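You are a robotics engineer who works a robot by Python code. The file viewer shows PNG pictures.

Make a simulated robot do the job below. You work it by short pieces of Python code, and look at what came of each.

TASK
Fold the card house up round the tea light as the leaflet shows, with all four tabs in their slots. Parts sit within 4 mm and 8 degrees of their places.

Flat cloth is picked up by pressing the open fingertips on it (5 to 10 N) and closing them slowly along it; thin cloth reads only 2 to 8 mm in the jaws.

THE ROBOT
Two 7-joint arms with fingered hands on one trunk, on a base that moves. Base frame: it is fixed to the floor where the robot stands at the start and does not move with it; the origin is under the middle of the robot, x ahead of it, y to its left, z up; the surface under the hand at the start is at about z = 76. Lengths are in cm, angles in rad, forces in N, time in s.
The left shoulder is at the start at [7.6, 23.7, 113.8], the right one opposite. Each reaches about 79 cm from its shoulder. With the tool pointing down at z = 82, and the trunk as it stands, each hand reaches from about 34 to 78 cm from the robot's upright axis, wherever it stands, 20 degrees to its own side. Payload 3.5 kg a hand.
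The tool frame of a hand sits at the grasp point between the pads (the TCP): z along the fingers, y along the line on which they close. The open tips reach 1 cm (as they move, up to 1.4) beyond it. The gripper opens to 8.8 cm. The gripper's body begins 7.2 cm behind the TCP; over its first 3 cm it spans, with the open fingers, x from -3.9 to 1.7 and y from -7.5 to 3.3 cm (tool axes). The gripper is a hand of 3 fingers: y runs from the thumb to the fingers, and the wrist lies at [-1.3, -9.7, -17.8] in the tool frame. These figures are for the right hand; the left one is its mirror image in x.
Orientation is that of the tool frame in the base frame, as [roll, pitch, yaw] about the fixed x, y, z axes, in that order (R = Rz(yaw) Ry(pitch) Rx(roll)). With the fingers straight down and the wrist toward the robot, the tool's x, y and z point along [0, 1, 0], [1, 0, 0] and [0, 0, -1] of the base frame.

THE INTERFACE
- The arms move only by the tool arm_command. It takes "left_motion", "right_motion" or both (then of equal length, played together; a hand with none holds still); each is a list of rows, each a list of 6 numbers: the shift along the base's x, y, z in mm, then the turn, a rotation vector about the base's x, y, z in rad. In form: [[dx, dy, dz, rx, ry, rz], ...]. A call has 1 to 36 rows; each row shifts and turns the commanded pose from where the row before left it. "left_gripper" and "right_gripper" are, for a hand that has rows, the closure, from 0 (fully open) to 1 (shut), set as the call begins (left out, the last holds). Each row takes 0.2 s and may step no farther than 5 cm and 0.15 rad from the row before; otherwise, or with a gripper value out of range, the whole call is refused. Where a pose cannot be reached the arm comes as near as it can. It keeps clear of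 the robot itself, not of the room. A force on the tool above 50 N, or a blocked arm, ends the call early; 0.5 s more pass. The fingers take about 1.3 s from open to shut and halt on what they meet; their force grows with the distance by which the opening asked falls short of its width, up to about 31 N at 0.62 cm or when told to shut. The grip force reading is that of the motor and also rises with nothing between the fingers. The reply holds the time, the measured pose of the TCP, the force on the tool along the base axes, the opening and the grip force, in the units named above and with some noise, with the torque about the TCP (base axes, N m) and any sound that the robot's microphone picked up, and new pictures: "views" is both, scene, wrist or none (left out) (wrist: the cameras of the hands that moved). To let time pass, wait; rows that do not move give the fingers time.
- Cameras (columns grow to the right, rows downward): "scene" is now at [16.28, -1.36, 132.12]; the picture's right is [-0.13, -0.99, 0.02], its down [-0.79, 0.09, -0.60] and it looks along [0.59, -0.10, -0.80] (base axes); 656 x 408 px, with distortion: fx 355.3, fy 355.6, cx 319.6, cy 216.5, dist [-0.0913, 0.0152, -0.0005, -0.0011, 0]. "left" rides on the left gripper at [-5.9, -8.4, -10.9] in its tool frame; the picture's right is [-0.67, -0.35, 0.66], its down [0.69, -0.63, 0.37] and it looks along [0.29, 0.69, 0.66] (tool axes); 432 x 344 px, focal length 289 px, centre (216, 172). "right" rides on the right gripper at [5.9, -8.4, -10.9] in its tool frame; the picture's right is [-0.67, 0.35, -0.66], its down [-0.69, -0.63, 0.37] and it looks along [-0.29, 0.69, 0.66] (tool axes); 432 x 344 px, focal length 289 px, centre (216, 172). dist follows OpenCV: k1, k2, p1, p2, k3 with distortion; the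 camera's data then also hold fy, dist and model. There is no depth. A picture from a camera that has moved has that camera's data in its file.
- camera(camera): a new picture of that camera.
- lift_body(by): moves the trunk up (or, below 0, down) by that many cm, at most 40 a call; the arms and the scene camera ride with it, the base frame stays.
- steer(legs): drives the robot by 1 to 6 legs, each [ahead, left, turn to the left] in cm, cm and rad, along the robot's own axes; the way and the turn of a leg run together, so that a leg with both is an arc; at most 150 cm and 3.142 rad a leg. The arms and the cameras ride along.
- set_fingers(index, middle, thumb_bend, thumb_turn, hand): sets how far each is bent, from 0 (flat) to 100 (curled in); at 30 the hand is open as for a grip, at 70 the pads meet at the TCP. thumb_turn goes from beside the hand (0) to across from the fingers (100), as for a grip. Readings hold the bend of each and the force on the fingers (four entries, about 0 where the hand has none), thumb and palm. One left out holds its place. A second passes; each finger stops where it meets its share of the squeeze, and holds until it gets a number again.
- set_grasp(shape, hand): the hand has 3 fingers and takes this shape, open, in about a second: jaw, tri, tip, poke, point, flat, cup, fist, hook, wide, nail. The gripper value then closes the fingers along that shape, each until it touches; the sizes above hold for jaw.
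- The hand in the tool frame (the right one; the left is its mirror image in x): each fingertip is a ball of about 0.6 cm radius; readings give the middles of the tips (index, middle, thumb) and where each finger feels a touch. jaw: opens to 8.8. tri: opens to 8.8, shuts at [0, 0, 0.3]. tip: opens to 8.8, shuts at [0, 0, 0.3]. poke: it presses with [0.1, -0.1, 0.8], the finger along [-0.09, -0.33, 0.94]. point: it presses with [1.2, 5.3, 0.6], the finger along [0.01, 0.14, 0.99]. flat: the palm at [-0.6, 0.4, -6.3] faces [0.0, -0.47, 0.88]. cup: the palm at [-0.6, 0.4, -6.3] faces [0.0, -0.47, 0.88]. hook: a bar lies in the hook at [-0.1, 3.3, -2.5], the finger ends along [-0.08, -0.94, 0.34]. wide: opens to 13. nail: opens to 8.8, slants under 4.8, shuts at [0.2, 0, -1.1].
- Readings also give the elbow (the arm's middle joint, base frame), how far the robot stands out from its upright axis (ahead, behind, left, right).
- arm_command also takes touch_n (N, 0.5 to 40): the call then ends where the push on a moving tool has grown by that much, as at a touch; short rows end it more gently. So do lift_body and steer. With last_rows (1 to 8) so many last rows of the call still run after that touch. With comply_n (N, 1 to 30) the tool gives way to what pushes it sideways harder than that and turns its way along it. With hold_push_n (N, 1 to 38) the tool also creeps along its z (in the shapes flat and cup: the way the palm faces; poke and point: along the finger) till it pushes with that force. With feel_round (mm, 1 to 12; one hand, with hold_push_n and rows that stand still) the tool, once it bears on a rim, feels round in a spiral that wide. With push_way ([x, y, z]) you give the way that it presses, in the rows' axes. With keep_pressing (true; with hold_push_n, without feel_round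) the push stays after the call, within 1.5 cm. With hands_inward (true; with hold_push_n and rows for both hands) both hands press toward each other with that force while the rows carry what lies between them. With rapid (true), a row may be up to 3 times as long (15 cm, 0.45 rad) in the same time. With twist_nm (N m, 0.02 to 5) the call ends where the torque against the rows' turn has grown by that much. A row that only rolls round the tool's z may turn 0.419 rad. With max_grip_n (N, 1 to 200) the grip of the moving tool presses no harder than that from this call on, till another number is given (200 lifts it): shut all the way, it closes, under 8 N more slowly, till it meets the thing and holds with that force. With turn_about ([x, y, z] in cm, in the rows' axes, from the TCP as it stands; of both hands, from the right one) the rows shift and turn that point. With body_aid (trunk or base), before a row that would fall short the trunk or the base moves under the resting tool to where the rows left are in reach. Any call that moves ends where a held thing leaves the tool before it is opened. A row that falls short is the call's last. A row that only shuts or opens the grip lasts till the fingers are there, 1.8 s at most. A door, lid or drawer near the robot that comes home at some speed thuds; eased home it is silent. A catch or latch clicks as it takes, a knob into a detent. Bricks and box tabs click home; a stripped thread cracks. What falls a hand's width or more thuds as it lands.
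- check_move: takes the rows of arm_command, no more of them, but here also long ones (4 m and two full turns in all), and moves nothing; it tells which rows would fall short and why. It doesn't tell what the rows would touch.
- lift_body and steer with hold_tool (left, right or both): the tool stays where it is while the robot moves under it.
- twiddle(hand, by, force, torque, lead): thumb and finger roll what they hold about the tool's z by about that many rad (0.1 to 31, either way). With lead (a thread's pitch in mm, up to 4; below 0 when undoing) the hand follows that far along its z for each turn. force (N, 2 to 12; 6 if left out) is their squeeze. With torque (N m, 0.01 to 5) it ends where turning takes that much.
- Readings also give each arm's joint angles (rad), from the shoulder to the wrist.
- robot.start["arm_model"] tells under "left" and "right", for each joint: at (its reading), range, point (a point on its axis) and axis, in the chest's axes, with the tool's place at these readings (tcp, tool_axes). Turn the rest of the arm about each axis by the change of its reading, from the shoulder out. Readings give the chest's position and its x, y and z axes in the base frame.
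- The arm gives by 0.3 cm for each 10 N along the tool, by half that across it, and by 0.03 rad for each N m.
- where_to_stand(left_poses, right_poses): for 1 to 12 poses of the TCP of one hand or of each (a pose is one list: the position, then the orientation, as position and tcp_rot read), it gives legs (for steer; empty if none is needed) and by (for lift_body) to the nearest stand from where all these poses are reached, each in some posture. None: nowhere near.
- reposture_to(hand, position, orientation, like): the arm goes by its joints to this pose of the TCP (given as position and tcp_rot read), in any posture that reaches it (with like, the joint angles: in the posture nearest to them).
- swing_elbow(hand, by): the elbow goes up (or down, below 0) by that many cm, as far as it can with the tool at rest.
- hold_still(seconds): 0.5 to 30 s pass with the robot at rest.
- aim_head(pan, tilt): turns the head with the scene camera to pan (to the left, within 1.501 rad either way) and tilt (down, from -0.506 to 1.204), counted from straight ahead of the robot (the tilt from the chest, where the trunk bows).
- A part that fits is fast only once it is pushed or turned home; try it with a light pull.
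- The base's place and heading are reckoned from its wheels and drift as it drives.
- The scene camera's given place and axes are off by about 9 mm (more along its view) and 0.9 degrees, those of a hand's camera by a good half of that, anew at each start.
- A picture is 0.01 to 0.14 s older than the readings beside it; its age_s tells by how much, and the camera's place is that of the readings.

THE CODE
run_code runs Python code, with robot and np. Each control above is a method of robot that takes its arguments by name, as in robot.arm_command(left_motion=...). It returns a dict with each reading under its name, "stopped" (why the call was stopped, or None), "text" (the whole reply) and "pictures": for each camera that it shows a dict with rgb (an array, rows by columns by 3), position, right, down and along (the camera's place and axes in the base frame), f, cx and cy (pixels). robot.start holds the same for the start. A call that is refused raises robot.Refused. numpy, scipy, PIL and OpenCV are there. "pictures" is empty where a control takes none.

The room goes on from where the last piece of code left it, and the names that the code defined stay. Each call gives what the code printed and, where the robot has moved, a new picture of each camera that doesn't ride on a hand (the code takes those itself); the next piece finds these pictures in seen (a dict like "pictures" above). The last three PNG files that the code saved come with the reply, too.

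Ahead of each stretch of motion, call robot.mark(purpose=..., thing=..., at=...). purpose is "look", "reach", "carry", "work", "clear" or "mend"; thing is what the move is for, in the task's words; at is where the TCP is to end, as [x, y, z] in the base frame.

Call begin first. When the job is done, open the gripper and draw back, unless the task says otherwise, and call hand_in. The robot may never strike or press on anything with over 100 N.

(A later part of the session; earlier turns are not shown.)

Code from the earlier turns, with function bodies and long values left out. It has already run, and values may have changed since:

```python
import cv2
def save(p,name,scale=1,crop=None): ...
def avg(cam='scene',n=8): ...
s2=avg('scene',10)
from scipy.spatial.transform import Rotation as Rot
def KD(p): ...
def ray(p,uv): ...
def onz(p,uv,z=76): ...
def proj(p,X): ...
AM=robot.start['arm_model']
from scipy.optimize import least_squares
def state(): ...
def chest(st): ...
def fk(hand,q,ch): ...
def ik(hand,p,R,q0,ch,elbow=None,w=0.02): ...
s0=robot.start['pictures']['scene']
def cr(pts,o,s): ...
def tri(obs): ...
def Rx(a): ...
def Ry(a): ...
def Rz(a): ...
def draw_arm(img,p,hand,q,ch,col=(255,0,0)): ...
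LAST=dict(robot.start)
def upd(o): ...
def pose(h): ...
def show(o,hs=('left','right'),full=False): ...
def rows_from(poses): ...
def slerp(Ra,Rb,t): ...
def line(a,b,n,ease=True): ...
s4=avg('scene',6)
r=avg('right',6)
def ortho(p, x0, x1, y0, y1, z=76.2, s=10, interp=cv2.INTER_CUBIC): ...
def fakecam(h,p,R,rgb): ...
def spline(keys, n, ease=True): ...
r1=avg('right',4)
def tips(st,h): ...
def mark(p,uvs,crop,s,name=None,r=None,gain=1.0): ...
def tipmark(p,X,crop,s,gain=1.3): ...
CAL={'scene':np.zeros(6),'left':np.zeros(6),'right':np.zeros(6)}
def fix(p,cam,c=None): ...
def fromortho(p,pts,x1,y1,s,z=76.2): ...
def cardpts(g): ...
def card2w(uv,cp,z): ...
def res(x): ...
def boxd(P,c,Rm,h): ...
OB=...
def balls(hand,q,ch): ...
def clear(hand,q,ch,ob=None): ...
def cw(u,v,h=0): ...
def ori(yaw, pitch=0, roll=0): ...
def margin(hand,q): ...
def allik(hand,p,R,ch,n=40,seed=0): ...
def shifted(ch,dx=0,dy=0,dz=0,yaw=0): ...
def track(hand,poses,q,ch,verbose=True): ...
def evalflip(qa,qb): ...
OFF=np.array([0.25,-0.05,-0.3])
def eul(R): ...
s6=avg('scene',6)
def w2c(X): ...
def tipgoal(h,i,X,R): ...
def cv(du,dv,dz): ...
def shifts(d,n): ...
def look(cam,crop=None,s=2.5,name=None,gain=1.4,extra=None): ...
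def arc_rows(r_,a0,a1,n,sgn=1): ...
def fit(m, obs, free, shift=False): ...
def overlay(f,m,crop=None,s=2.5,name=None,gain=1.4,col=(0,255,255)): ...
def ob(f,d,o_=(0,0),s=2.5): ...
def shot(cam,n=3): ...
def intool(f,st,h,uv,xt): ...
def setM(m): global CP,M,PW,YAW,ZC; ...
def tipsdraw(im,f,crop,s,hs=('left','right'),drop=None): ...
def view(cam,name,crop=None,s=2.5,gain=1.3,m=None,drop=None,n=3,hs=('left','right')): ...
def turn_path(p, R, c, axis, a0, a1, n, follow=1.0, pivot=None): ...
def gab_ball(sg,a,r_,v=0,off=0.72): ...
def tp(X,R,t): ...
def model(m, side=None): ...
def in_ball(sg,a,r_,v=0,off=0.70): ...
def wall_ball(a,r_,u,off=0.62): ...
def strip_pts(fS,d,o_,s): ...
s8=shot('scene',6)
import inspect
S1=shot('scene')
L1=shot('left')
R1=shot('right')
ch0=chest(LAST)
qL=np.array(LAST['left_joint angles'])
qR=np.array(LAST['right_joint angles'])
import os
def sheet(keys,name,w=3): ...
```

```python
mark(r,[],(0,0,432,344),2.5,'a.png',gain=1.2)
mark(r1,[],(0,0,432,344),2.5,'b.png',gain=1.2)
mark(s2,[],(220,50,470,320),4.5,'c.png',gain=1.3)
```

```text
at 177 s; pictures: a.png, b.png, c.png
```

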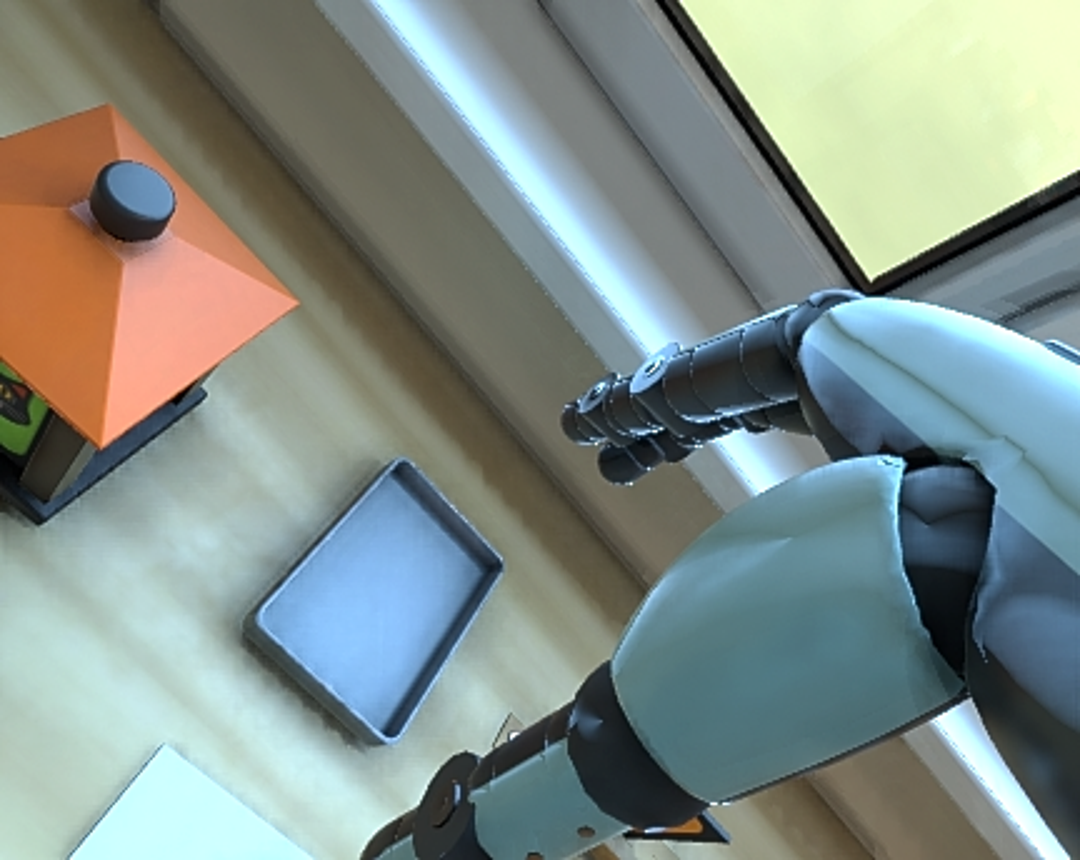

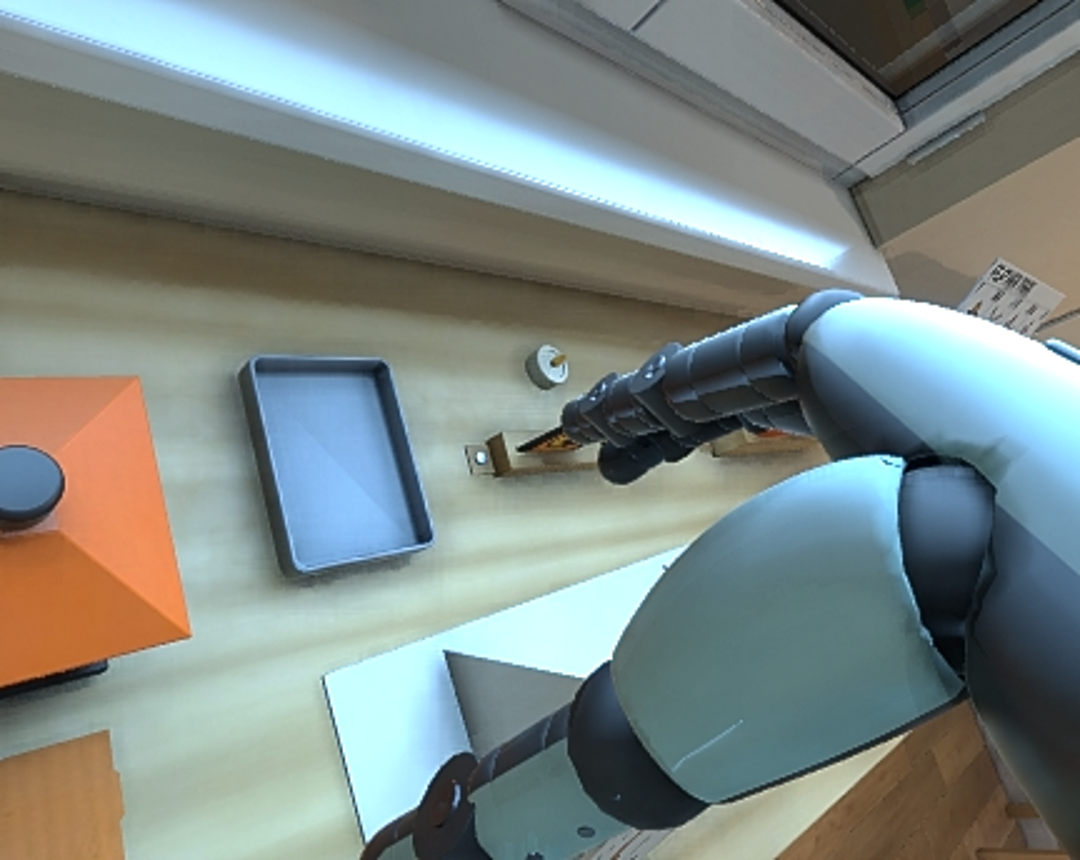

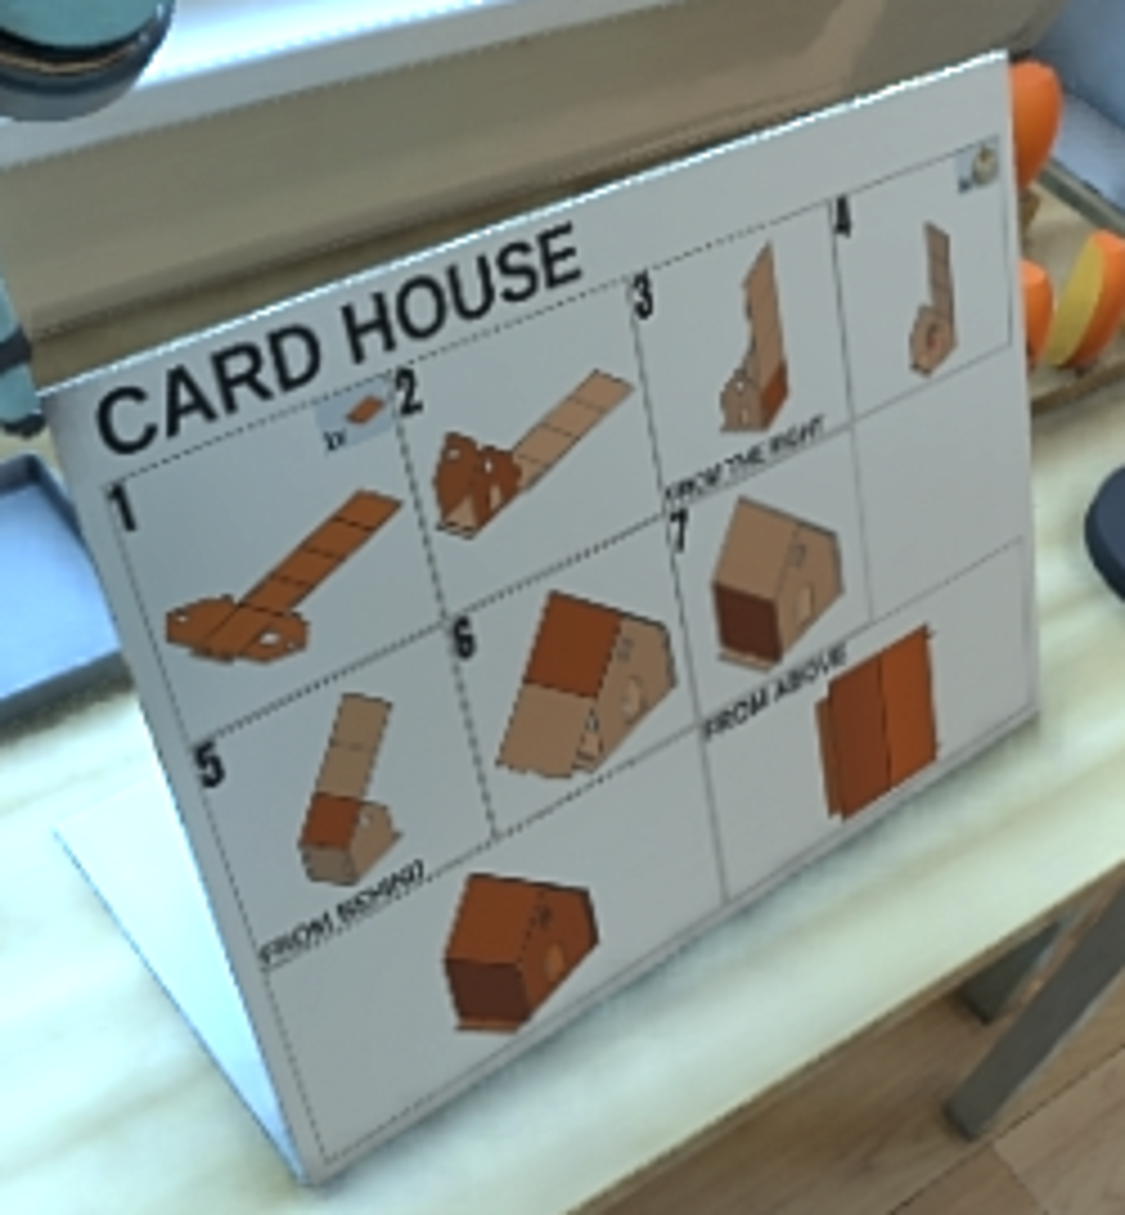

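```python
def grid(im,x0,x1,y0,y1,s,step=10):
    im=np.ascontiguousarray(im)
    for x in range(int(np.ceil(x0/step))*step,int(x1)+1,step):
        v=int((x1-x)*s); cv2.line(im,(0,v),(im.shape[1],v),(255,255,0),1); cv2.putText(im,str(x),(2,v-2),0,0.5,(255,0,0),1)
    for y in range(int(np.ceil(y0/step))*step,int(y1)+1,step):
        u=int((y1-y)*s); cv2.line(im,(u,0),(u,im.shape[0]),(255,255,0),1); cv2.putText(im,str(y),(u+2,14),0,0.5,(255,0,0),1)
    return im
g=lambda im:np.clip(im*2.0,0,255).astype(np.uint8)
a=grid(g(ortho(S1,-10,80,-90,60,z=0,s=7)),-10,80,-90,60,7)
b=grid(g(ortho(fix(s2,'scene'),-10,80,-90,60,z=0,s=7)),-10,80,-90,60,7)
c_=grid(g(ortho(fix(s0,'scene'),-10,80,-90,60,z=0,s=7)),-10,80,-90,60,7)
save(a,'a.png'); save(b,'b.png'); save(c_,'c.png')
print(robot.start['text'][:3000])
```

```text
t: 0.0
left_position: [52.66, 21.28, 103.32]
left_tcp_rot: [-3.139, -0.003, 1.572]
left_wrist_force: [-0.2, 0.4, -0.4]
left_torque: [-0.01, -0.03, 0.03]
left_opening: 8.8
left_grasp_force: 0.0
left_shape: jaw
left_bend: [30.0, 30.0, 30.0, 97.0]
left_finger forces: [0.0, 0.0, 0.0, 0.0, 0.0, 0.0]
left_fingertips: [[-0.48, 4.89, 0.21], [0.96, 4.93, 0.34], [-0.01, -4.92, 0.08]]
left_joint angles: [1.176, -0.297, 0.604, 2.04, 0.707, -2.841, 0.766]
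left_elbow: [30.3, 10.95, 98.14]
right_position: [49.7, -19.06, 102.93]
right_tcp_rot: [-3.14, -0.002, 1.571]
right_wrist_force: [1.3, 0.3, 0.5]
right_torque: [0.01, 0.01, -0.03]
right_opening: 8.78
right_grasp_force: 0.1
right_shape: jaw
right_bend: [30.0, 30.0, 30.0, 97.0]
right_finger forces: [0.1, 0.0, 0.0, 0.0, 0.1, 0.0]
right_fingertips: [[0.55, 4.86, 0.15], [-0.88, 4.98, 0.32], [0.01, -4.99, 0.12]]
right_joint angles: [1.696, 1.337, -1.293, 2.176, -2.409, 1.555, -2.286]
right_elbow: [26.83, -45.86, 121.96]
trunk travel left (down, up): [-21.2, 24.2]
robot x, y, heading: [0.38, 0.13, -0.002]
stands out: [59.0, 23.0, 31.9, 52.7]
chest position: [2.05, -0.13, 113.5]
chest axes: [[0.9873, 0.0001, -0.1588], [0.0, 1.0, 0.0009], [0.1588, -0.0009, 0.9873]]
head pan, tilt: [-0.136, 0.768]
at 177 s; pictures: a.png, b.png, c.png
```

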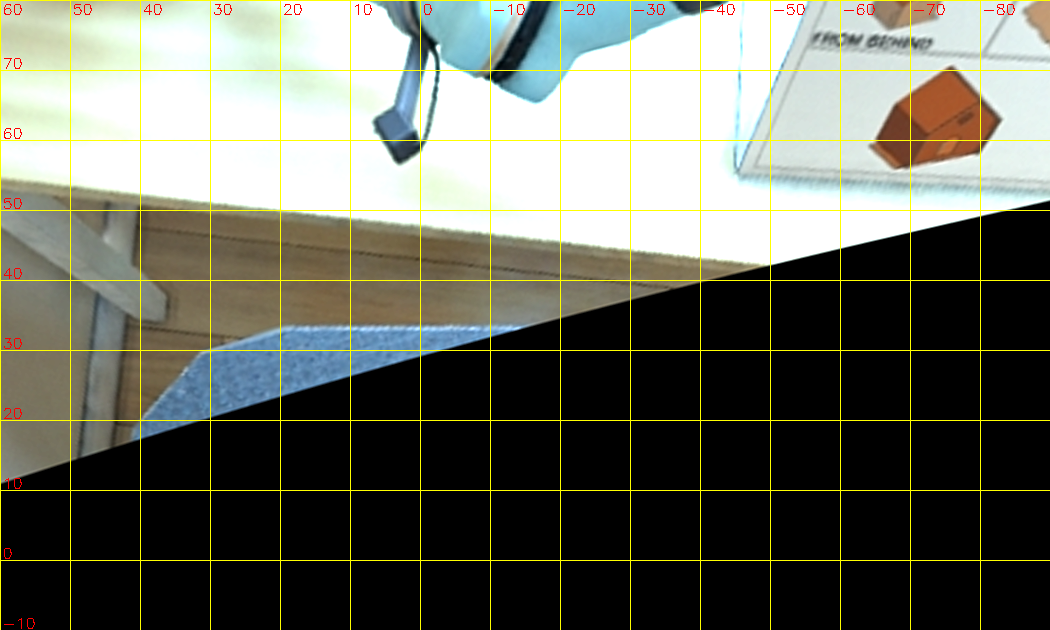

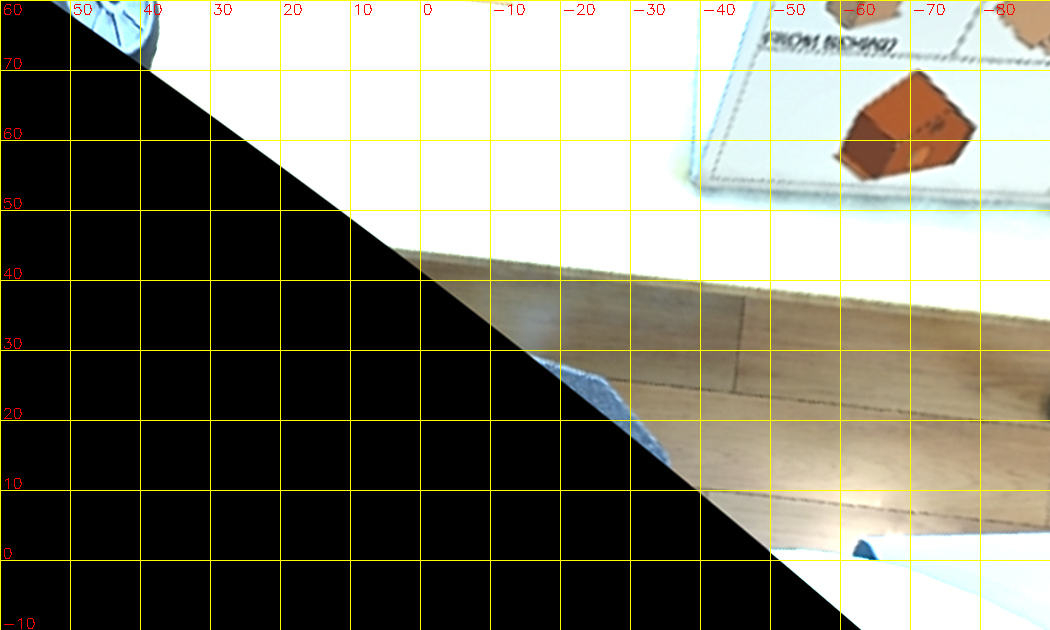

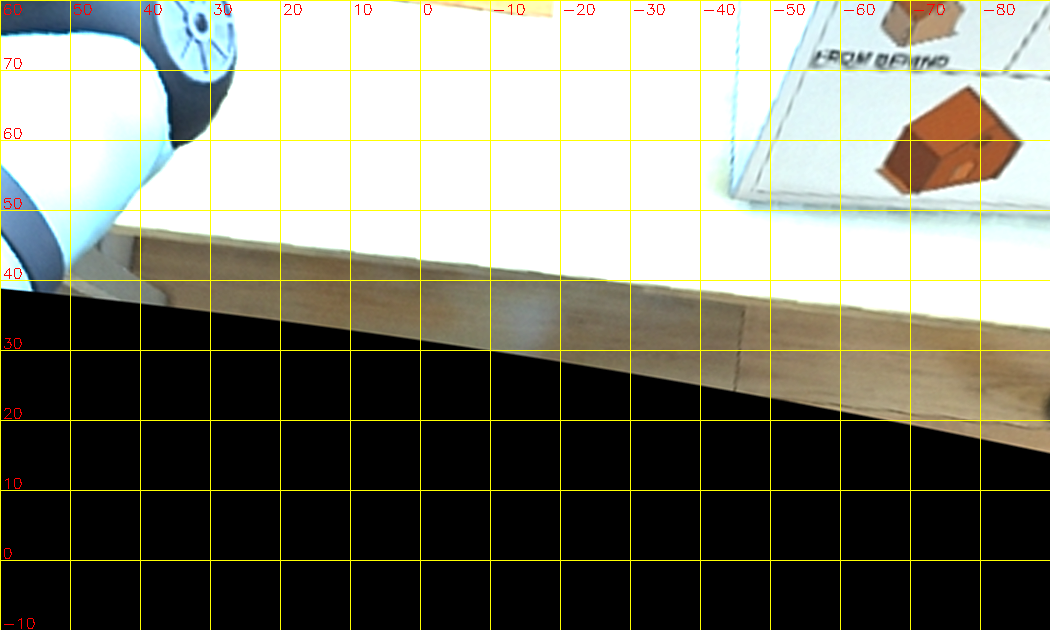

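```python
a=np.vstack([mark(p,[],(150,320,560,408),3,gain=2.0) for p in (s4,s6,S1)]+[mark(s2,[],(0,320,410,408),3,gain=2.0)])
save(a,'a.png')
for nm,p in (('s4',fix(s4,'scene')),('s6',fix(s6,'scene')),('S1',S1)):
    print(nm,p['position'].round(1))
save(np.hstack([grid(g(ortho(fix(p,'scene'),0,60,-30,60,z=0,s=7)),0,60,-30,60,7) for p in (s4,s6,s8)]),'b.png')
print(robot.start['arm_model'].keys(), [k for k in robot.start.keys()])
```

```text
s4 [ 13.8   2.6 131.9]
s6 [  8.1   2.7 145.4]
S1 [  9.5   2.6 140.9]
dict_keys(['left', 'right']) ['stopped', 'text', 't', 'left_position', 'left_tcp_rot', 'left_wrist_force', 'left_torque', 'left_opening', 'left_grasp_force', 'left_shape', 'left_bend', 'left_finger forces', 'left_fingertips', 'left_joint angles', 'left_elbow', 'right_position', 'right_tcp_rot', 'right_wrist_force', 'right_torque', 'right_opening', 'right_grasp_force', 'right_shape', 'right_bend', 'right_finger forces', 'right_fingertips', 'right_joint angles', 'right_elbow', 'trunk travel left (down, up)', 'robot x, y, heading', 'stands out', 'chest position', 'chest axes', 'head pan, tilt', 'pictures', 'arm_model']
at 177 s; pictures: a.png, b.png
```

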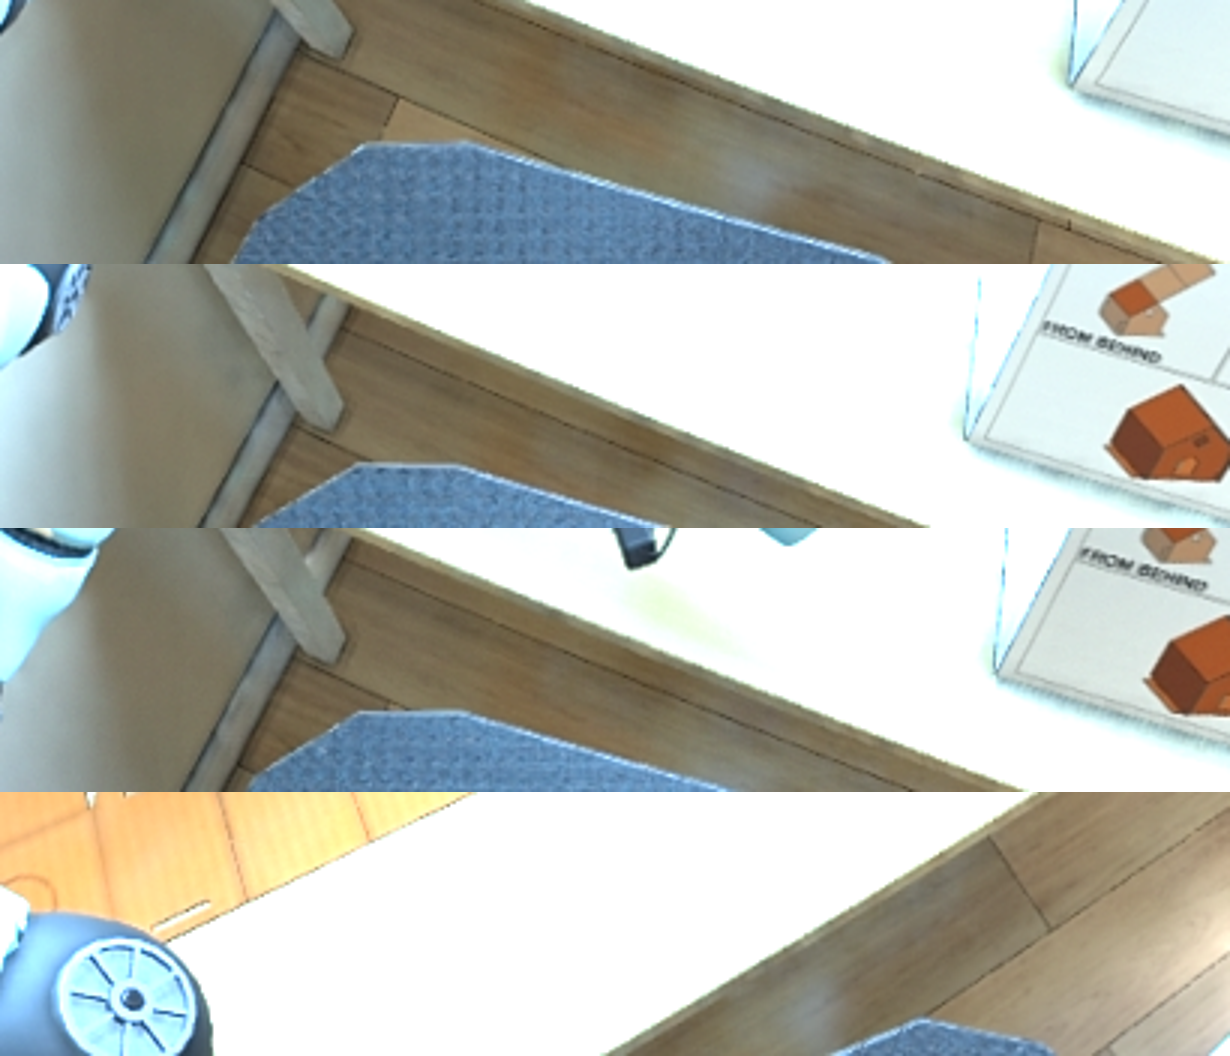

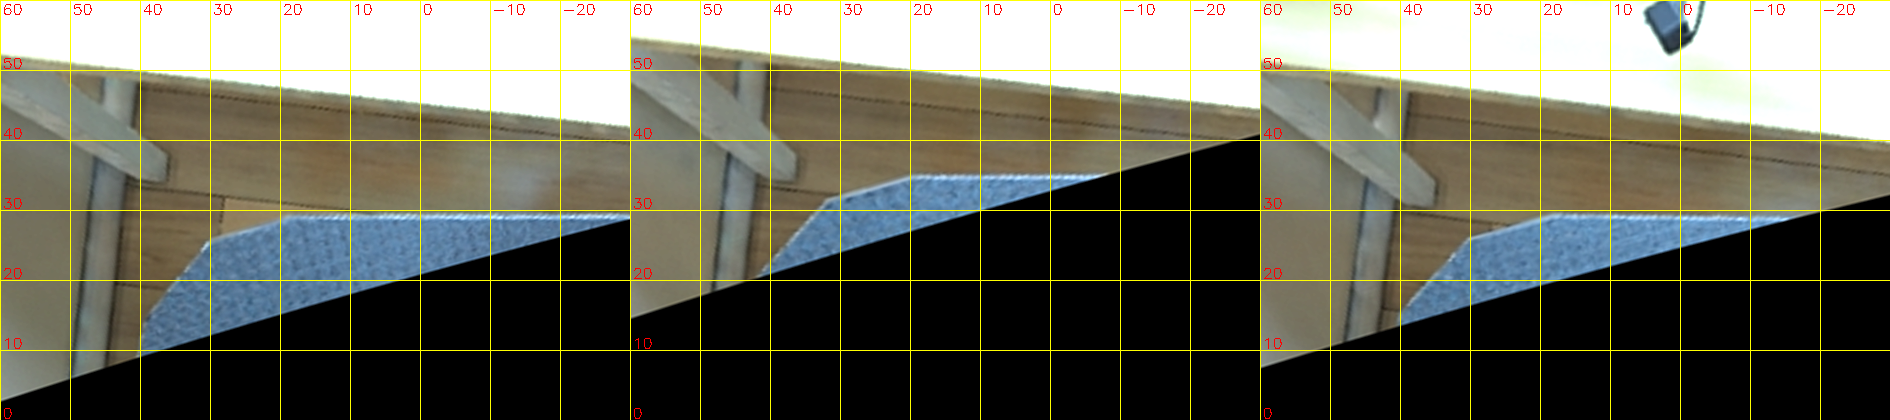

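```python
print(robot.where_to_stand(right_poses=[[66.4,-47.5,77.6]+list(eul(ori(-70)))])['text'])
fr1c=fix(r1,'right'); frc=fix(r,'right')
im=mark(r1,[],(170,120,340,210),6,'a.png',gain=1.3)
im=mark(r,[],(170,260,320,344),6,'b.png',gain=1.3)
im=mark(s6,[],(560,220,656,270),8,'c.png',gain=1.2)
print(onz(fr1c,[cr([(545,372)],(0,0),2.5)[0]],77))
```

```text
legs: [[7.5, 0.0, 0.0]]
by: -20.0
[[ 65.881 -47.048  77.   ]]
at 177 s; pictures: scene, a.png, b.png, c.png
```

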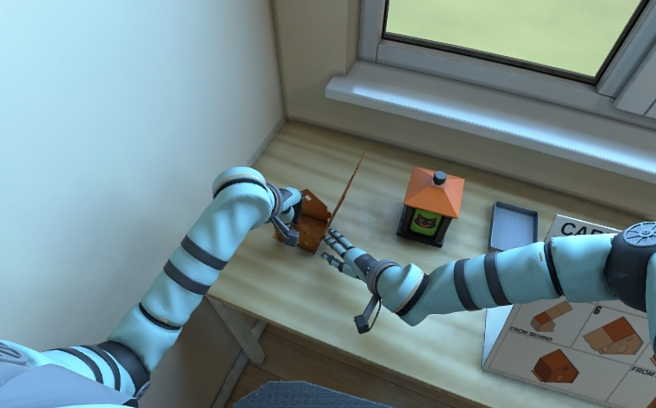

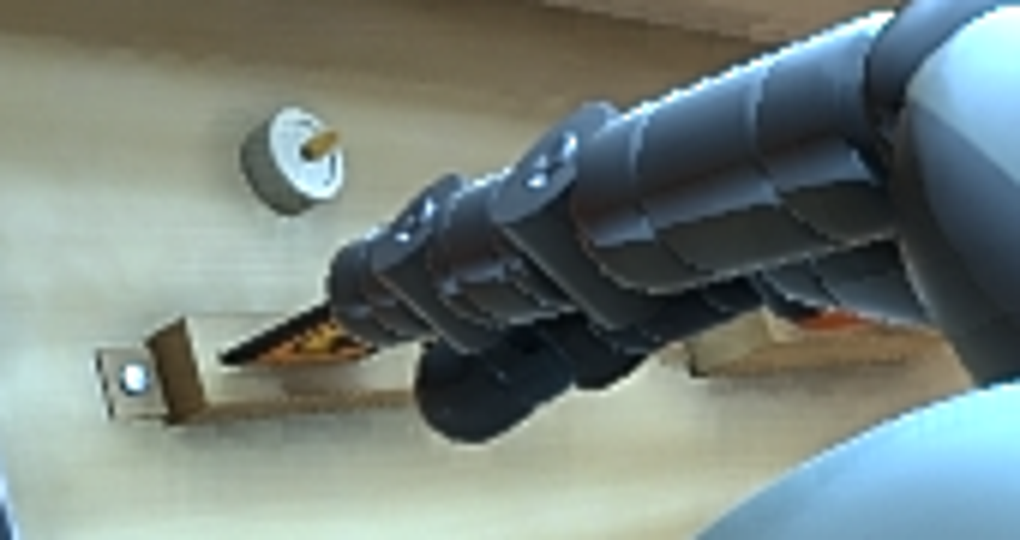

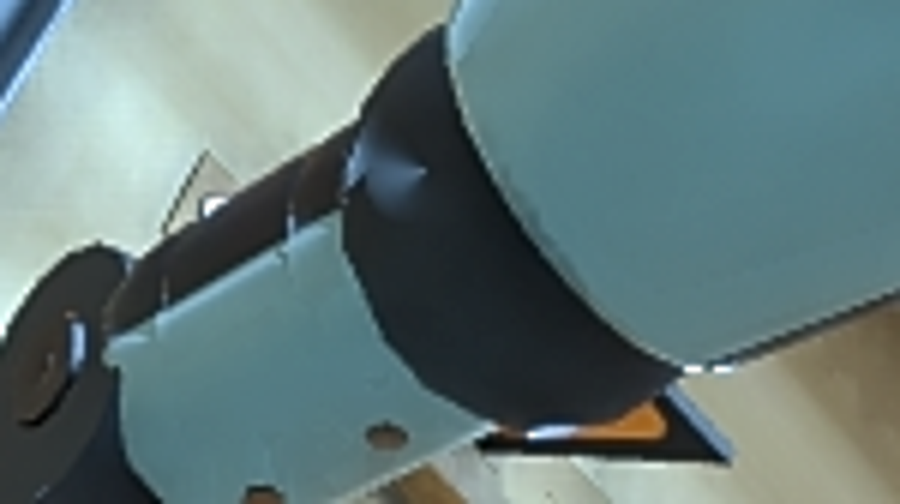

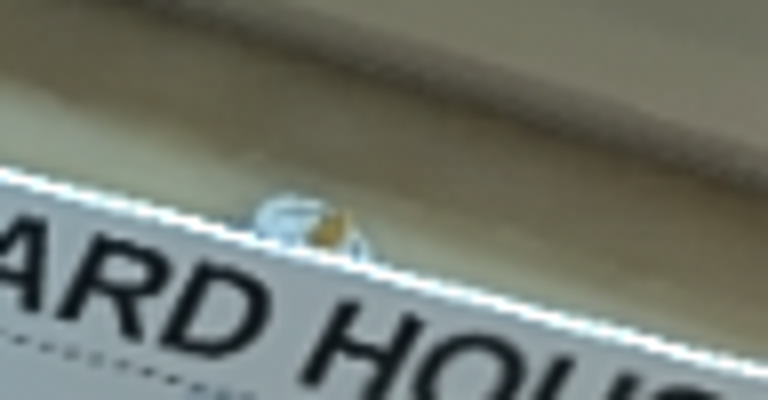

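```python
OB['rack']=(np.array([59.3,-45,80.7]),Rz(-4),np.array([0.5,7,4.7]))
def chest_at(bx,by,yaw,dz=0):
    x=np.interp(dz,[-8.07,0,4.5,16],[2.05,-0.46,-1.3,-2.0])-0.38; tl=np.interp(dz,[-8.07,0,4.5,16],[9.14,4.23,2.3,0.5])
    return np.array([bx,by,0])+Rz(yaw)@np.array([x,-0.15,121.57+dz]),Rz(yaw)@Ry(tl)
print(chest_at(0.38,0.13,0),ch0)
NT=np.array([0.993,-0.120]); TT=np.array([0.120,0.993])
def bpos(s,n=0): return np.array([0.38,0.13])+s*TT+n*NT
def clr_vec(hand,q,ch,names):
    B=balls(hand,q,ch); P=np.array([b[1] for b in B]); r_=np.array([b[2] for b in B])
    return np.array([(boxd(P,*OB[k])-r_).min() for k in names])
def best(hand,p,R,ch,names,q0s,want=5):
    rg=np.array(AM[hand]['range']); res=[]
    def f(q):
        pp,RR,pts=fk(hand,q,ch)
        return np.concatenate([pp-(p-OFF),20*Rot.from_matrix(RR@R.T).as_rotvec(),0.05*np.maximum(0,want-clr_vec(hand,q,ch,names)),0.01*(q-q0s[0])])
    for q0 in q0s:
        s_=least_squares(f,np.clip(q0,rg[:,0]+.11,rg[:,1]-.11),bounds=(rg[:,0]+.1,rg[:,1]-.1),max_nfev=60)
        res.append((s_.cost,s_.x,np.linalg.norm(s_.fun[:6])))
    return min(res,key=lambda a:a[0])[1:]
TL=np.array([66.2,-47.3,77.5])
import time; t0=time.time()
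for yaw in (20,35,50):
  for s_ in (-10,-25):
    for dz in (-5,3):
      ch=chest_at(*bpos(s_),yaw,dz)
      for hd in (0,-35,-70):
        q,e=best('right',TL,ori(hd),ch,['leaflet','sill','lantern','knob'],[np.array([1.0,1.2,-1.5,1.0,0,-0.8,0.5])])
        print(yaw,s_,dz,hd,'e',round(e,1),q.round(2),fk('right',q,ch)[2][3].round(0),clear('right',q,ch))
print(time.time()-t0)
```

```text
(array([ -0.46,  -0.02, 121.57]), array([[ 0.997,  0.   ,  0.074],
       [ 0.   ,  1.   ,  0.   ],
       [-0.074,  0.   ,  0.997]])) (array([ -0.46,  -0.02, 121.57]), array([[ 0.997,  0.   ,  0.074],
       [ 0.   ,  1.   ,  0.001],
       [-0.074, -0.001,  0.997]]))
20 -10 -5 0 e 0.0 [ 1.41  1.3  -2.36  1.2  -0.43 -0.05  2.9 ] [ 38. -47. 118.] {'leaflet': (0.3, 'fore'), 'back': (7.5, 'hand'), 'sill': (4.1, 'hand'), 'table': (5.8, 'hand'), 'rack': (-0.0, 'hand')}
20 -10 -5 -35 e 0.0 [ 0.46  0.49  0.47  1.25  0.36 -1.43  0.96] [ 29. -40.  93.] {'leaflet': (-3.6, 'fore'), 'back': (7.8, 'hand'), 'sill': (4.3, 'hand'), 'table': (5.8, 'hand'), 'rack': (-0.1, 'hand')}
20 -10 -5 -70 e 0.0 [ 0.83  0.23  1.    1.05 -0.46 -1.47  1.32] [ 34. -29.  96.] {'leaflet': (-3.9, 'fore'), 'back': (5.2, 'cam'), 'sill': (1.2, 'cam'), 'table': (5.8, 'hand'), 'rack': (0.9, 'hand')}
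20 -10 3 0 e 0.0 [ 0.94  1.04 -1.93  0.73  2.76 -0.11 -0.41] [ 36. -45. 115.] {'leaflet': (-1.2, 'fore'), 'back': (7.5, 'hand'), 'sill': (4.1, 'hand'), 'table': (5.8, 'hand'), 'rack': (-0.0, 'hand')}
20 -10 3 -35 e 0.0 [ 0.88  1.01 -1.58  0.81  1.11 -0.67  1.76] [ 36. -45. 114.] {'leaflet': (-1.2, 'fore'), 'back': (7.8, 'hand'), 'sill': (4.3, 'hand'), 'table': (5.8, 'hand'), 'rack': (-0.1, 'hand')}
20 -10 3 -70 e 0.1 [ 0.89  0.53  0.49  0.13 -0.39 -1.07  1.76] [ 37. -35. 111.] {'leaflet': (-1.5, 'fore'), 'back': (5.3, 'cam'), 'sill': (1.2, 'cam'), 'table': (5.8, 'hand'), 'rack': (0.8, 'hand')}
20 -25 -5 0 e 0.0 [ 0.49  0.57  0.08  1.29  0.7  -1.3   0.67] [ 28. -55.  94.] {'leaflet': (-4.1, 'fore'), 'back': (7.5, 'hand'), 'sill': (4.1, 'hand'), 'table': (5.8, 'hand'), 'rack': (-0.1, 'hand')}
20 -25 -5 -35 e 0.0 [ 0.98  1.05 -1.22  1.26  1.07 -1.31  2.07] [ 37. -59. 108.] {'leaflet': (-3.2, 'fore'), 'back': (7.8, 'hand'), 'sill': (4.3, 'hand'), 'table': (5.8, 'hand'), 'rack': (-0.1, 'hand')}
20 -25 -5 -70 e 0.0 [ 0.83  0.61 -0.39  0.93  0.78 -1.96  2.36] [ 35. -50.  99.] {'leaflet': (-4.1, 'fore'), 'back': (5.2, 'cam'), 'sill': (1.2, 'cam'), 'table': (5.8, 'hand'), 'rack': (0.9, 'hand')}
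20 -25 3 0 e 0.0 [ 1.27  0.75 -2.47  0.85  0.66 -0.12  2.22] [ 38. -50. 118.] {'leaflet': (0.3, 'fore'), 'back': (7.5, 'hand'), 'sill': (4.1, 'hand'), 'table': (5.8, 'hand'), 'rack': (-0.0, 'hand')}
20 -25 3 -35 e 0.0 [ 0.65  0.37  0.05  0.75  0.1  -1.17  1.36] [ 30. -48. 103.] {'leaflet': (-4.6, 'fore'), 'back': (7.8, 'hand'), 'sill': (4.4, 'hand'), 'table': (5.8, 'hand'), 'rack': (-0.2, 'hand')}
20 -25 3 -70 e 1.2 [ 0.97  0.35 -0.1   0.18  0.1  -1.28  2.08] [ 35. -42. 110.] {'leaflet': (-2.6, 'fore'), 'back': (6.5, 'cam'), 'sill': (1.9, 'cam'), 'table': (6.2, 'hand'), 'rack': (0.1, 'hand')}
35 -10 -5 0 e 0.0 [ 0.82  1.69 -1.81  1.35 -0.54 -0.1   2.9 ] [ 39. -47. 119.] {'leaflet': (0.9, 'fore'), 'back': (7.5, 'hand'), 'sill': (4.1, 'hand'), 'table': (5.8, 'hand'), 'rack': (-0.0, 'hand')}
35 -10 -5 -35 e 0.1 [ 1.24  1.61 -2.24  1.43  0.86 -0.53  2.36] [ 42. -44. 120.] {'leaflet': (2.4, 'fore'), 'back': (7.8, 'hand'), 'sill': (4.3, 'hand'), 'table': (5.8, 'hand'), 'rack': (-0.1, 'hand')}
35 -10 -5 -70 e 0.0 [ 0.27  0.59  0.64  1.28  0.36 -1.83  1.75] [ 33. -37.  93.] {'leaflet': (-3.6, 'fore'), 'back': (5.2, 'cam'), 'sill': (1.2, 'cam'), 'table': (5.8, 'hand'), 'rack': (0.9, 'hand')}
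35 -10 3 0 e 0.0 [ 0.51  1.38 -1.53  1.01 -0.65 -0.03  2.9 ] [ 38. -46. 118.] {'leaflet': (0.3, 'fore'), 'back': (7.5, 'hand'), 'sill': (4.1, 'hand'), 'table': (5.8, 'hand'), 'rack': (-0.0, 'hand')}
35 -10 3 -35 e 0.0 [ 0.89  1.32 -2.07  1.1   0.88 -0.45  2.38] [ 42. -42. 120.] {'leaflet': (2.3, 'fore'), 'back': (7.8, 'hand'), 'sill': (4.3, 'hand'), 'table': (5.8, 'hand'), 'rack': (-0.1, 'hand')}
35 -10 3 -70 e 0.0 [ 0.7   1.22 -1.54  0.9   1.43 -1.04  2.38] [ 41. -41. 116.] {'leaflet': (2.3, 'fore'), 'back': (5.2, 'cam'), 'sill': (1.2, 'cam'), 'table': (5.8, 'hand'), 'rack': (0.9, 'hand')}
35 -25 -5 0 e 0.0 [ 1.4   1.48 -2.3   1.53  0.42 -0.41  2.32] [ 43. -55. 120.] {'leaflet': (2.5, 'fore'), 'back': (7.5, 'hand'), 'sill': (4.1, 'hand'), 'table': (5.8, 'hand'), 'rack': (-0.0, 'hand')}
35 -25 -5 -35 e 0.0 [ 0.9   1.46 -1.47  1.52  1.09 -1.12  2.32] [ 41. -57. 115.] {'leaflet': (1.0, 'fore'), 'back': (7.8, 'hand'), 'sill': (4.3, 'hand'), 'table': (5.8, 'hand'), 'rack': (-0.1, 'hand')}
35 -25 -5 -70 e 0.0 [ 0.74  0.13  1.03  1.3  -0.44 -1.67  1.51] [ 33. -34.  93.] {'leaflet': (-3.6, 'fore'), 'back': (5.3, 'cam'), 'sill': (1.3, 'cam'), 'table': (5.8, 'hand'), 'rack': (0.9, 'hand')}
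35 -25 3 0 e 0.0 [ 1.18  1.14 -2.4   1.18  0.03 -0.32  2.9 ] [ 43. -50. 121.] {'leaflet': (2.8, 'fore'), 'back': (7.5, 'hand'), 'sill': (4.1, 'hand'), 'table': (5.8, 'hand'), 'rack': (-0.1, 'hand')}
35 -25 3 -35 e 0.1 [ 0.91  1.17 -1.74  1.16  1.05 -0.89  2.33] [ 42. -52. 118.] {'leaflet': (2.0, 'fore'), 'back': (7.8, 'hand'), 'sill': (4.3, 'hand'), 'table': (5.8, 'hand'), 'rack': (-0.1, 'hand')}
35 -25 3 -70 e 0.0 [ 0.68  0.23  1.    0.85 -0.58 -1.41  1.7 ] [ 34. -37. 102.] {'leaflet': (-3.9, 'fore'), 'back': (5.3, 'cam'), 'sill': (1.2, 'cam'), 'table': (5.8, 'hand'), 'rack': (0.9, 'hand')}
50 -10 -5 0 e 0.0 [ 0.89  1.74 -2.47  1.35  1.72  0.58  0.67] [ 46. -37. 120.] {'leaflet': (3.6, 'fore'), 'back': (7.5, 'hand'), 'sill': (4.1, 'hand'), 'table': (5.8, 'hand'), 'rack': (-0.1, 'hand')}
50 -10 -5 -35 e 0.0 [ 0.78  1.82 -2.11  1.48  0.39 -0.37  2.9 ] [ 46. -38. 121.] {'leaflet': (3.9, 'fore'), 'back': (7.8, 'hand'), 'sill': (4.3, 'hand'), 'table': (5.8, 'hand'), 'rack': (-0.2, 'hand')}
50 -10 -5 -70 e 0.0 [-0.06  1.74 -0.93  1.38  1.45 -0.91  2.51] [ 44. -40. 119.] {'leaflet': (4.7, 'fore'), 'back': (5.2, 'cam'), 'sill': (1.2, 'cam'), 'table': (5.8, 'hand'), 'rack': (0.9, 'hand')}
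50 -10 3 0 e 0.0 [-0.39  1.38 -0.59  1.07 -0.82 -0.02  2.9 ] [ 38. -46. 118.] {'leaflet': (0.3, 'fore'), 'back': (7.5, 'hand'), 'sill': (4.1, 'hand'), 'table': (5.8, 'hand'), 'rack': (-0.0, 'hand')}
50 -10 3 -35 e 0.0 [ 0.48  1.53 -1.9   1.21  0.45 -0.37  2.9 ] [ 45. -38. 121.] {'leaflet': (3.9, 'fore'), 'back': (7.8, 'hand'), 'sill': (4.3, 'hand'), 'table': (5.8, 'hand'), 'rack': (-0.2, 'hand')}
50 -10 3 -70 e 0.0 [ 0.32  1.46 -1.45  1.08  1.44 -0.83  2.49] [ 45. -38. 119.] {'leaflet': (5.0, 'fore'), 'back': (5.2, 'cam'), 'sill': (1.2, 'cam'), 'table': (5.8, 'hand'), 'rack': (0.9, 'hand')}
50 -25 -5 0 e 0.0 [ 1.24  1.77 -2.39  1.62 -0.11 -0.41  2.9 ] [ 45. -50. 122.] {'leaflet': (3.8, 'fore'), 'back': (7.5, 'hand'), 'sill': (4.1, 'hand'), 'table': (5.8, 'hand'), 'rack': (-0.1, 'hand')}
50 -25 -5 -35 e 0.0 [ 0.35  1.74 -1.2   1.66  0.99 -0.91  2.49] [ 44. -53. 119.] {'leaflet': (3.3, 'fore'), 'back': (7.8, 'hand'), 'sill': (4.3, 'hand'), 'table': (5.8, 'hand'), 'rack': (-0.1, 'hand')}
50 -25 -5 -70 e 0.0 [ 0.1   1.51 -0.6   1.47  1.44 -1.57  2.77] [ 44. -53. 112.] {'leaflet': (2.1, 'fore'), 'back': (5.2, 'cam'), 'sill': (1.2, 'cam'), 'table': (5.8, 'hand'), 'rack': (0.9, 'hand')}
50 -25 3 0 e 0.0 [ 0.68  1.5  -1.92  1.35 -0.09 -0.41  2.9 ] [ 45. -50. 122.] {'leaflet': (3.8, 'fore'), 'back': (7.5, 'hand'), 'sill': (4.1, 'hand'), 'table': (5.8, 'hand'), 'rack': (-0.1, 'hand')}
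50 -25 3 -35 e 0.0 [ 0.84  1.43 -2.    1.35  0.9  -0.71  2.7 ] [ 46. -47. 122.] {'leaflet': (4.5, 'fore'), 'back': (7.8, 'hand'), 'sill': (4.3, 'hand'), 'table': (5.8, 'hand'), 'rack': (-0.1, 'hand')}
50 -25 3 -70 e 0.0 [ 0.48  1.32 -1.26  1.15  1.42 -1.29  2.72] [ 45. -49. 117.] {'leaflet': (4.3, 'fore'), 'back': (5.2, 'cam'), 'sill': (1.2, 'cam'), 'table': (5.8, 'hand'), 'rack': (0.9, 'hand')}
13.138691425323486
at 177 s; pictures: none, as the robot has not moved
```

```python
pL,RL=pose('left'); pR,RR_=pose('right')
def handpts(hand,p,R,op=6.0):
    m=1 if hand=='right' else -1
    P=[[x*m,y,z] for x in (-3.9,1.7) for y in np.linspace(-7.5,3.3,5) for z in (-7.2,-10.2)]
    P+=[[x*m,y,z] for x in (-1.6,1.2) for y,z in ((op/2+1.2,0),(op/2+2.2,-4),(-op/2-1.2,0),(-op/2-2.2,-4))]
    return np.array(p)+np.array(P)@R.T
def hclear(hand,p,R,names=('rack','sill','back','leaflet')):
    P=handpts(hand,p,R); m=1 if hand=='right' else -1; c=np.array(p)+R@[5.9*m,-8.4,-10.9]
    return {k:(round(float(boxd(P,*OB[k]).min()),1),round(float(boxd(c[None],*OB[k])[0]-2.2),1)) for k in names}
for hd in (-45,-60,-70,-80):
    for ro in (0,-6):
        print(hd,ro,hclear('right',TL,ori(hd,0,ro),('rack','sill')))
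q00=np.array([0.5,1.4,-1.6,1.05,1.3,-0.8,2.45])
for yaw in (38,44,50):
  for s_ in (-4,-10,-16):
      ch=chest_at(*bpos(s_,-1),yaw,0)
      ql,el=ik('left',pL-OFF,RL,qL,ch)
      out=''
      for hd,ro in ((-50,-6),(-65,0),(-65,-6)):
        q,e=best('right',TL,ori(hd,0,ro),ch,['leaflet'],[q00],want=8)
        out+=' | e%.1f q4 %.2f leaf %.1f'%(e,q[3],clear('right',q,ch).get('leaflet',(9,))[0])
      print(yaw,s_,'left e%.1f q4 %.2f'%(el,ql[3]),out)
```

```text
-45 0 {'rack': (0.4, 3.0), 'sill': (3.0, 5.2)}
-45 -6 {'rack': (0.2, 3.5), 'sill': (3.2, 4.8)}
-60 0 {'rack': (-0.1, 5.3), 'sill': (3.1, 2.8)}
-60 -6 {'rack': (-0.2, 6.1), 'sill': (3.2, 2.4)}
-70 0 {'rack': (-0.1, 6.9), 'sill': (3.2, 1.3)}
-70 -6 {'rack': (0.6, 7.8), 'sill': (3.2, 1.2)}
-80 0 {'rack': (0.9, 8.5), 'sill': (3.4, 0.3)}
-80 -6 {'rack': (1.7, 9.4), 'sill': (3.3, 0.8)}
38 -4 left e0.0 q4 1.15  | e0.0 q4 1.00 leaf 4.0 | e0.0 q4 0.97 leaf 4.1 | e0.0 q4 0.87 leaf 4.3
38 -10 left e0.0 q4 1.03  | e0.0 q4 1.09 leaf 4.6 | e0.0 q4 1.07 leaf 4.7 | e0.0 q4 0.97 leaf 4.9
38 -16 left e0.0 q4 0.83  | e0.0 q4 1.14 leaf 4.8 | e0.0 q4 1.11 leaf 5.0 | e0.0 q4 1.00 leaf 5.1
44 -4 left e0.0 q4 0.98  | e0.0 q4 1.04 leaf 4.8 | e0.0 q4 1.02 leaf 4.9 | e0.0 q4 0.93 leaf 5.2
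44 -10 left e0.0 q4 0.82  | e0.0 q4 1.15 leaf 5.2 | e0.0 q4 1.13 leaf 5.5 | e0.0 q4 1.04 leaf 5.8
44 -16 left e0.0 q4 0.50  | e0.0 q4 1.21 leaf 5.5 | e0.0 q4 1.18 leaf 5.7 | e0.0 q4 1.09 leaf 6.1
50 -4 left e0.0 q4 0.78  | e0.0 q4 1.06 leaf 5.3 | e0.0 q4 1.04 leaf 5.4 | e0.0 q4 0.96 leaf 5.8
50 -10 left e0.0 q4 0.52  | e0.0 q4 1.19 leaf 5.8 | e0.0 q4 1.17 leaf 6.0 | e0.0 q4 1.09 leaf 6.5
50 -16 left e1.2 q4 0.20  | e0.0 q4 1.26 leaf 6.0 | e0.0 q4 1.24 leaf 6.2 | e0.0 q4 1.15 leaf 6.9
at 177 s; pictures: none, as the robot has not moved
```

```python
YB=36; B1=bpos(-10,-1); B0=np.array([0.38,0.13]); ch1=chest_at(*B1,YB,0)
def pre(p,R):  # pose before the drive that lands at (p,R) after it
    d=Rz(-YB)@(np.array(p)-[*B1,0]); return d+[*B0,0],Rz(-YB)@R
hov=(np.array([59,-26,110.]),ori(-25,0,0))
R1p=pre(*hov); print(R1p[0].round(1))
kA=[(pR,RR_),(pR+[-0.8,-3.2,0.0],RR_),(np.array([36.5,-1.5,80.]),ori(46,12)),(np.array([35,-7,96.]),ori(25,5)),(np.array([38,-24,109.]),ori(-25)),R1p]
pA=spline(kA,30)
rowsA=rows_from(pA); print(np.abs(np.linalg.norm(np.array(rowsA)[:,:3],axis=1)).round(0),np.linalg.norm(np.array(rowsA)[:,3:],axis=1).round(2))
q=track('right',pA[::2],qR,ch0)
kB=[hov,(np.array([63,-40,100.]),ori(-55,0,-2)),(TL+[-0.5,0,12],ori(-66,0,-5)),(TL,ori(-66,0,-5))]
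pB=spline(kB,12)
q=track('right',pB,q,ch1)
```

```text
[ 40.  -48.8 110. ]
[19. 20. 24. 29. 25. 21. 26. 30. 32. 32. 28. 26. 28. 29. 30. 30. 29. 27. 26. 25. 26. 26. 26. 25. 25. 24. 22. 20. 18. 16.] [0.   0.   0.01 0.01 0.02 0.02 0.04 0.06 0.08 0.09 0.09 0.09 0.1  0.11 0.12 0.12 0.12 0.11 0.1  0.09 0.08 0.08 0.07 0.06 0.06 0.05 0.05 0.04 0.03 0.03]
[42.2  7.6 76.8] [ 1.29  0.33 -1.96  1.52  0.08 -0.77  2.07] 0.0 m 0.6 [ 33.1 -24.6 111.1] {'leaflet': (6.2, 'fore'), 'table': (4.2, 'hand')}
[41.2  3.9 76.8] [ 1.26  0.44 -1.97  1.64  0.01 -0.8   2.09] 0.0 m 0.59 [ 32.8 -28.1 111.4] {'leaflet': (5.3, 'fore'), 'table': (4.3, 'hand')}
[37.9  0.1 78.5] [ 1.26  0.57 -2.    1.86  0.02 -0.91  2.1 ] 0.0 m 0.57 [ 32.4 -31.9 112.7] {'leaflet': (6.6, 'fore'), 'table': (6.0, 'hand')}
[36.1 -2.5 81.6] [ 1.32  0.68 -2.02  2.05  0.1  -0.99  2.09] 0.0 m 0.47 [ 32.4 -34.4 115.5] {}
[35.5 -4.2 86.8] [ 1.44  0.77 -1.99  2.24  0.33 -1.14  2.12] 0.0 m 0.28 [ 32.7 -35.6 119.8] {}
[35.1 -5.7 93. ] [ 1.6   0.84 -1.94  2.41  0.65 -1.32  2.22] 0.0 m 0.11 [ 32.7 -36.  125. ] {}
[35.1 -8.2 97.8] [ 2.26  0.59 -2.42  2.49  0.61 -1.11  2.88] 0.01 m 0.02 [ 30.1 -24.5 141. ] {}
[ 35.7 -11.9 102.1] [ 2.53  0.6  -2.55  2.49  0.74 -0.83  2.9 ] 1.12 m 0.02 [ 24.9 -23.1 147.2] {}
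[ 36.6 -16.3 105.9] [ 2.61  0.84 -2.55  2.49  1.17 -0.85  2.57] 1.12 m 0.02 [ 21.7 -30.  148.7] {}
[ 37.6 -21.2 108.4] [ 2.63  1.08 -2.55  2.49  1.44 -1.06  2.45] 0.41 m 0.02 [ 19.  -36.6 147.5] {}
[ 38.2 -26.2 109.2] [ 2.61  1.29 -2.55  2.48  1.55 -1.26  2.43] 0.0 m 0.02 [ 17.  -41.8 144.8] {}
[ 38.8 -31.3 109.5] [ 2.58  1.47 -2.55  2.42  1.62 -1.43  2.4 ] 0.0 m 0.02 [ 14.7 -45.8 141.7] {}
[ 39.2 -36.4 109.8] [ 2.56  1.63 -2.55  2.35  1.65 -1.56  2.36] 0.0 m 0.02 [ 12.2 -48.6 138.7] {}
[ 39.5 -41.2 109.9] [ 2.56  1.75 -2.55  2.26  1.66 -1.64  2.31] 0.0 m 0.02 [ 10.2 -50.3 136.1] {}
[ 39.8 -45.4 110. ] [ 2.55  1.83 -2.55  2.16  1.66 -1.67  2.25] 0.0 m 0.02 [  8.7 -51.3 134.4] {}
[ 40.  -48.8 110. ] [ 2.54  1.88 -2.55  2.08  1.64 -1.68  2.19] 0.0 m 0.02 [  7.8 -51.7 133.3] {}
[ 59. -26. 110.] [ 2.54  1.87 -2.55  2.08  1.65 -1.67  2.2 ] 0.0 m 0.02 [ 34.8 -47.1 133.4] {}
[ 59.4 -27.7 109.3] [ 2.52  1.9  -2.55  2.06  1.64 -1.7   2.24] 0.0 m 0.02 [ 34.6 -47.5 132.8] {}
[ 60.  -29.9 108.1] [ 2.48  1.92 -2.55  2.03  1.63 -1.71  2.28] 0.0 m 0.02 [ 34.4 -47.9 132.3] {}
[ 60.7 -32.5 106.4] [ 2.41  1.92 -2.55  1.98  1.61 -1.7   2.32] 0.0 m 0.02 [ 34.3 -48.1 131.9] {}
[ 61.5 -35.3 104.3] [ 2.32  1.91 -2.55  1.91  1.59 -1.64  2.36] 0.0 m 0.02 [ 34.5 -47.9 131.9] {}
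[ 62.4 -38.1 101.8] [ 2.21  1.87 -2.55  1.82  1.57 -1.54  2.38] 0.0 m 0.02 [ 35.2 -47.2 132.1] {}
[ 63.3 -41.   99. ] [ 2.07  1.8  -2.55  1.71  1.57 -1.41  2.38] 0.0 m 0.02 [ 36.5 -46.  132.3] {}
[ 64.4 -44.3  95.7] [ 1.89  1.7  -2.55  1.56  1.62 -1.24  2.35] 0.0 m 0.02 [ 38.5 -44.  131.8] {}
[ 65.4 -46.8  92. ] [ 1.69  1.58 -2.53  1.39  1.7  -1.08  2.29] 0.0 m 0.04 [ 40.8 -41.6 130. ] {'back': (6.2, 'cam'), 'sill': (5.1, 'hand')}
[ 65.8 -47.3  88.2] [ 1.53  1.48 -2.5   1.28  1.75 -0.96  2.27] 0.0 m 0.06 [ 42.5 -39.7 127.5] {'back': (5.5, 'cam'), 'sill': (2.5, 'hand')}
[ 66.  -47.3  84.2] [ 1.38  1.37 -2.47  1.18  1.78 -0.87  2.26] 0.0 m 0.1 [ 43.7 -37.9 124.3] {'back': (5.3, 'cam'), 'sill': (0.3, 'cam'), 'rack': (5.1, 'hand')}
[ 66.2 -47.3  80.5] [ 1.25  1.28 -2.43  1.06  1.83 -0.8   2.24] 0.0 m 0.13 [ 44.2 -36.6 120.9] {'leaflet': (6.5, 'fore'), 'back': (5.2, 'cam'), 'sill': (0.2, 'cam'), 'rack': (2.6, 'hand')}
[ 66.2 -47.3  77.5] [ 1.14  1.2  -2.39  0.94  1.88 -0.77  2.2 ] 0.0 m 0.18 [ 44.2 -35.7 117.8] {'leaflet': (4.4, 'fore'), 'back': (5.1, 'cam'), 'sill': (1.6, 'cam'), 'table': (5.9, 'hand'), 'rack': (1.4, 'hand')}
at 177 s; pictures: none, as the robot has not moved
```

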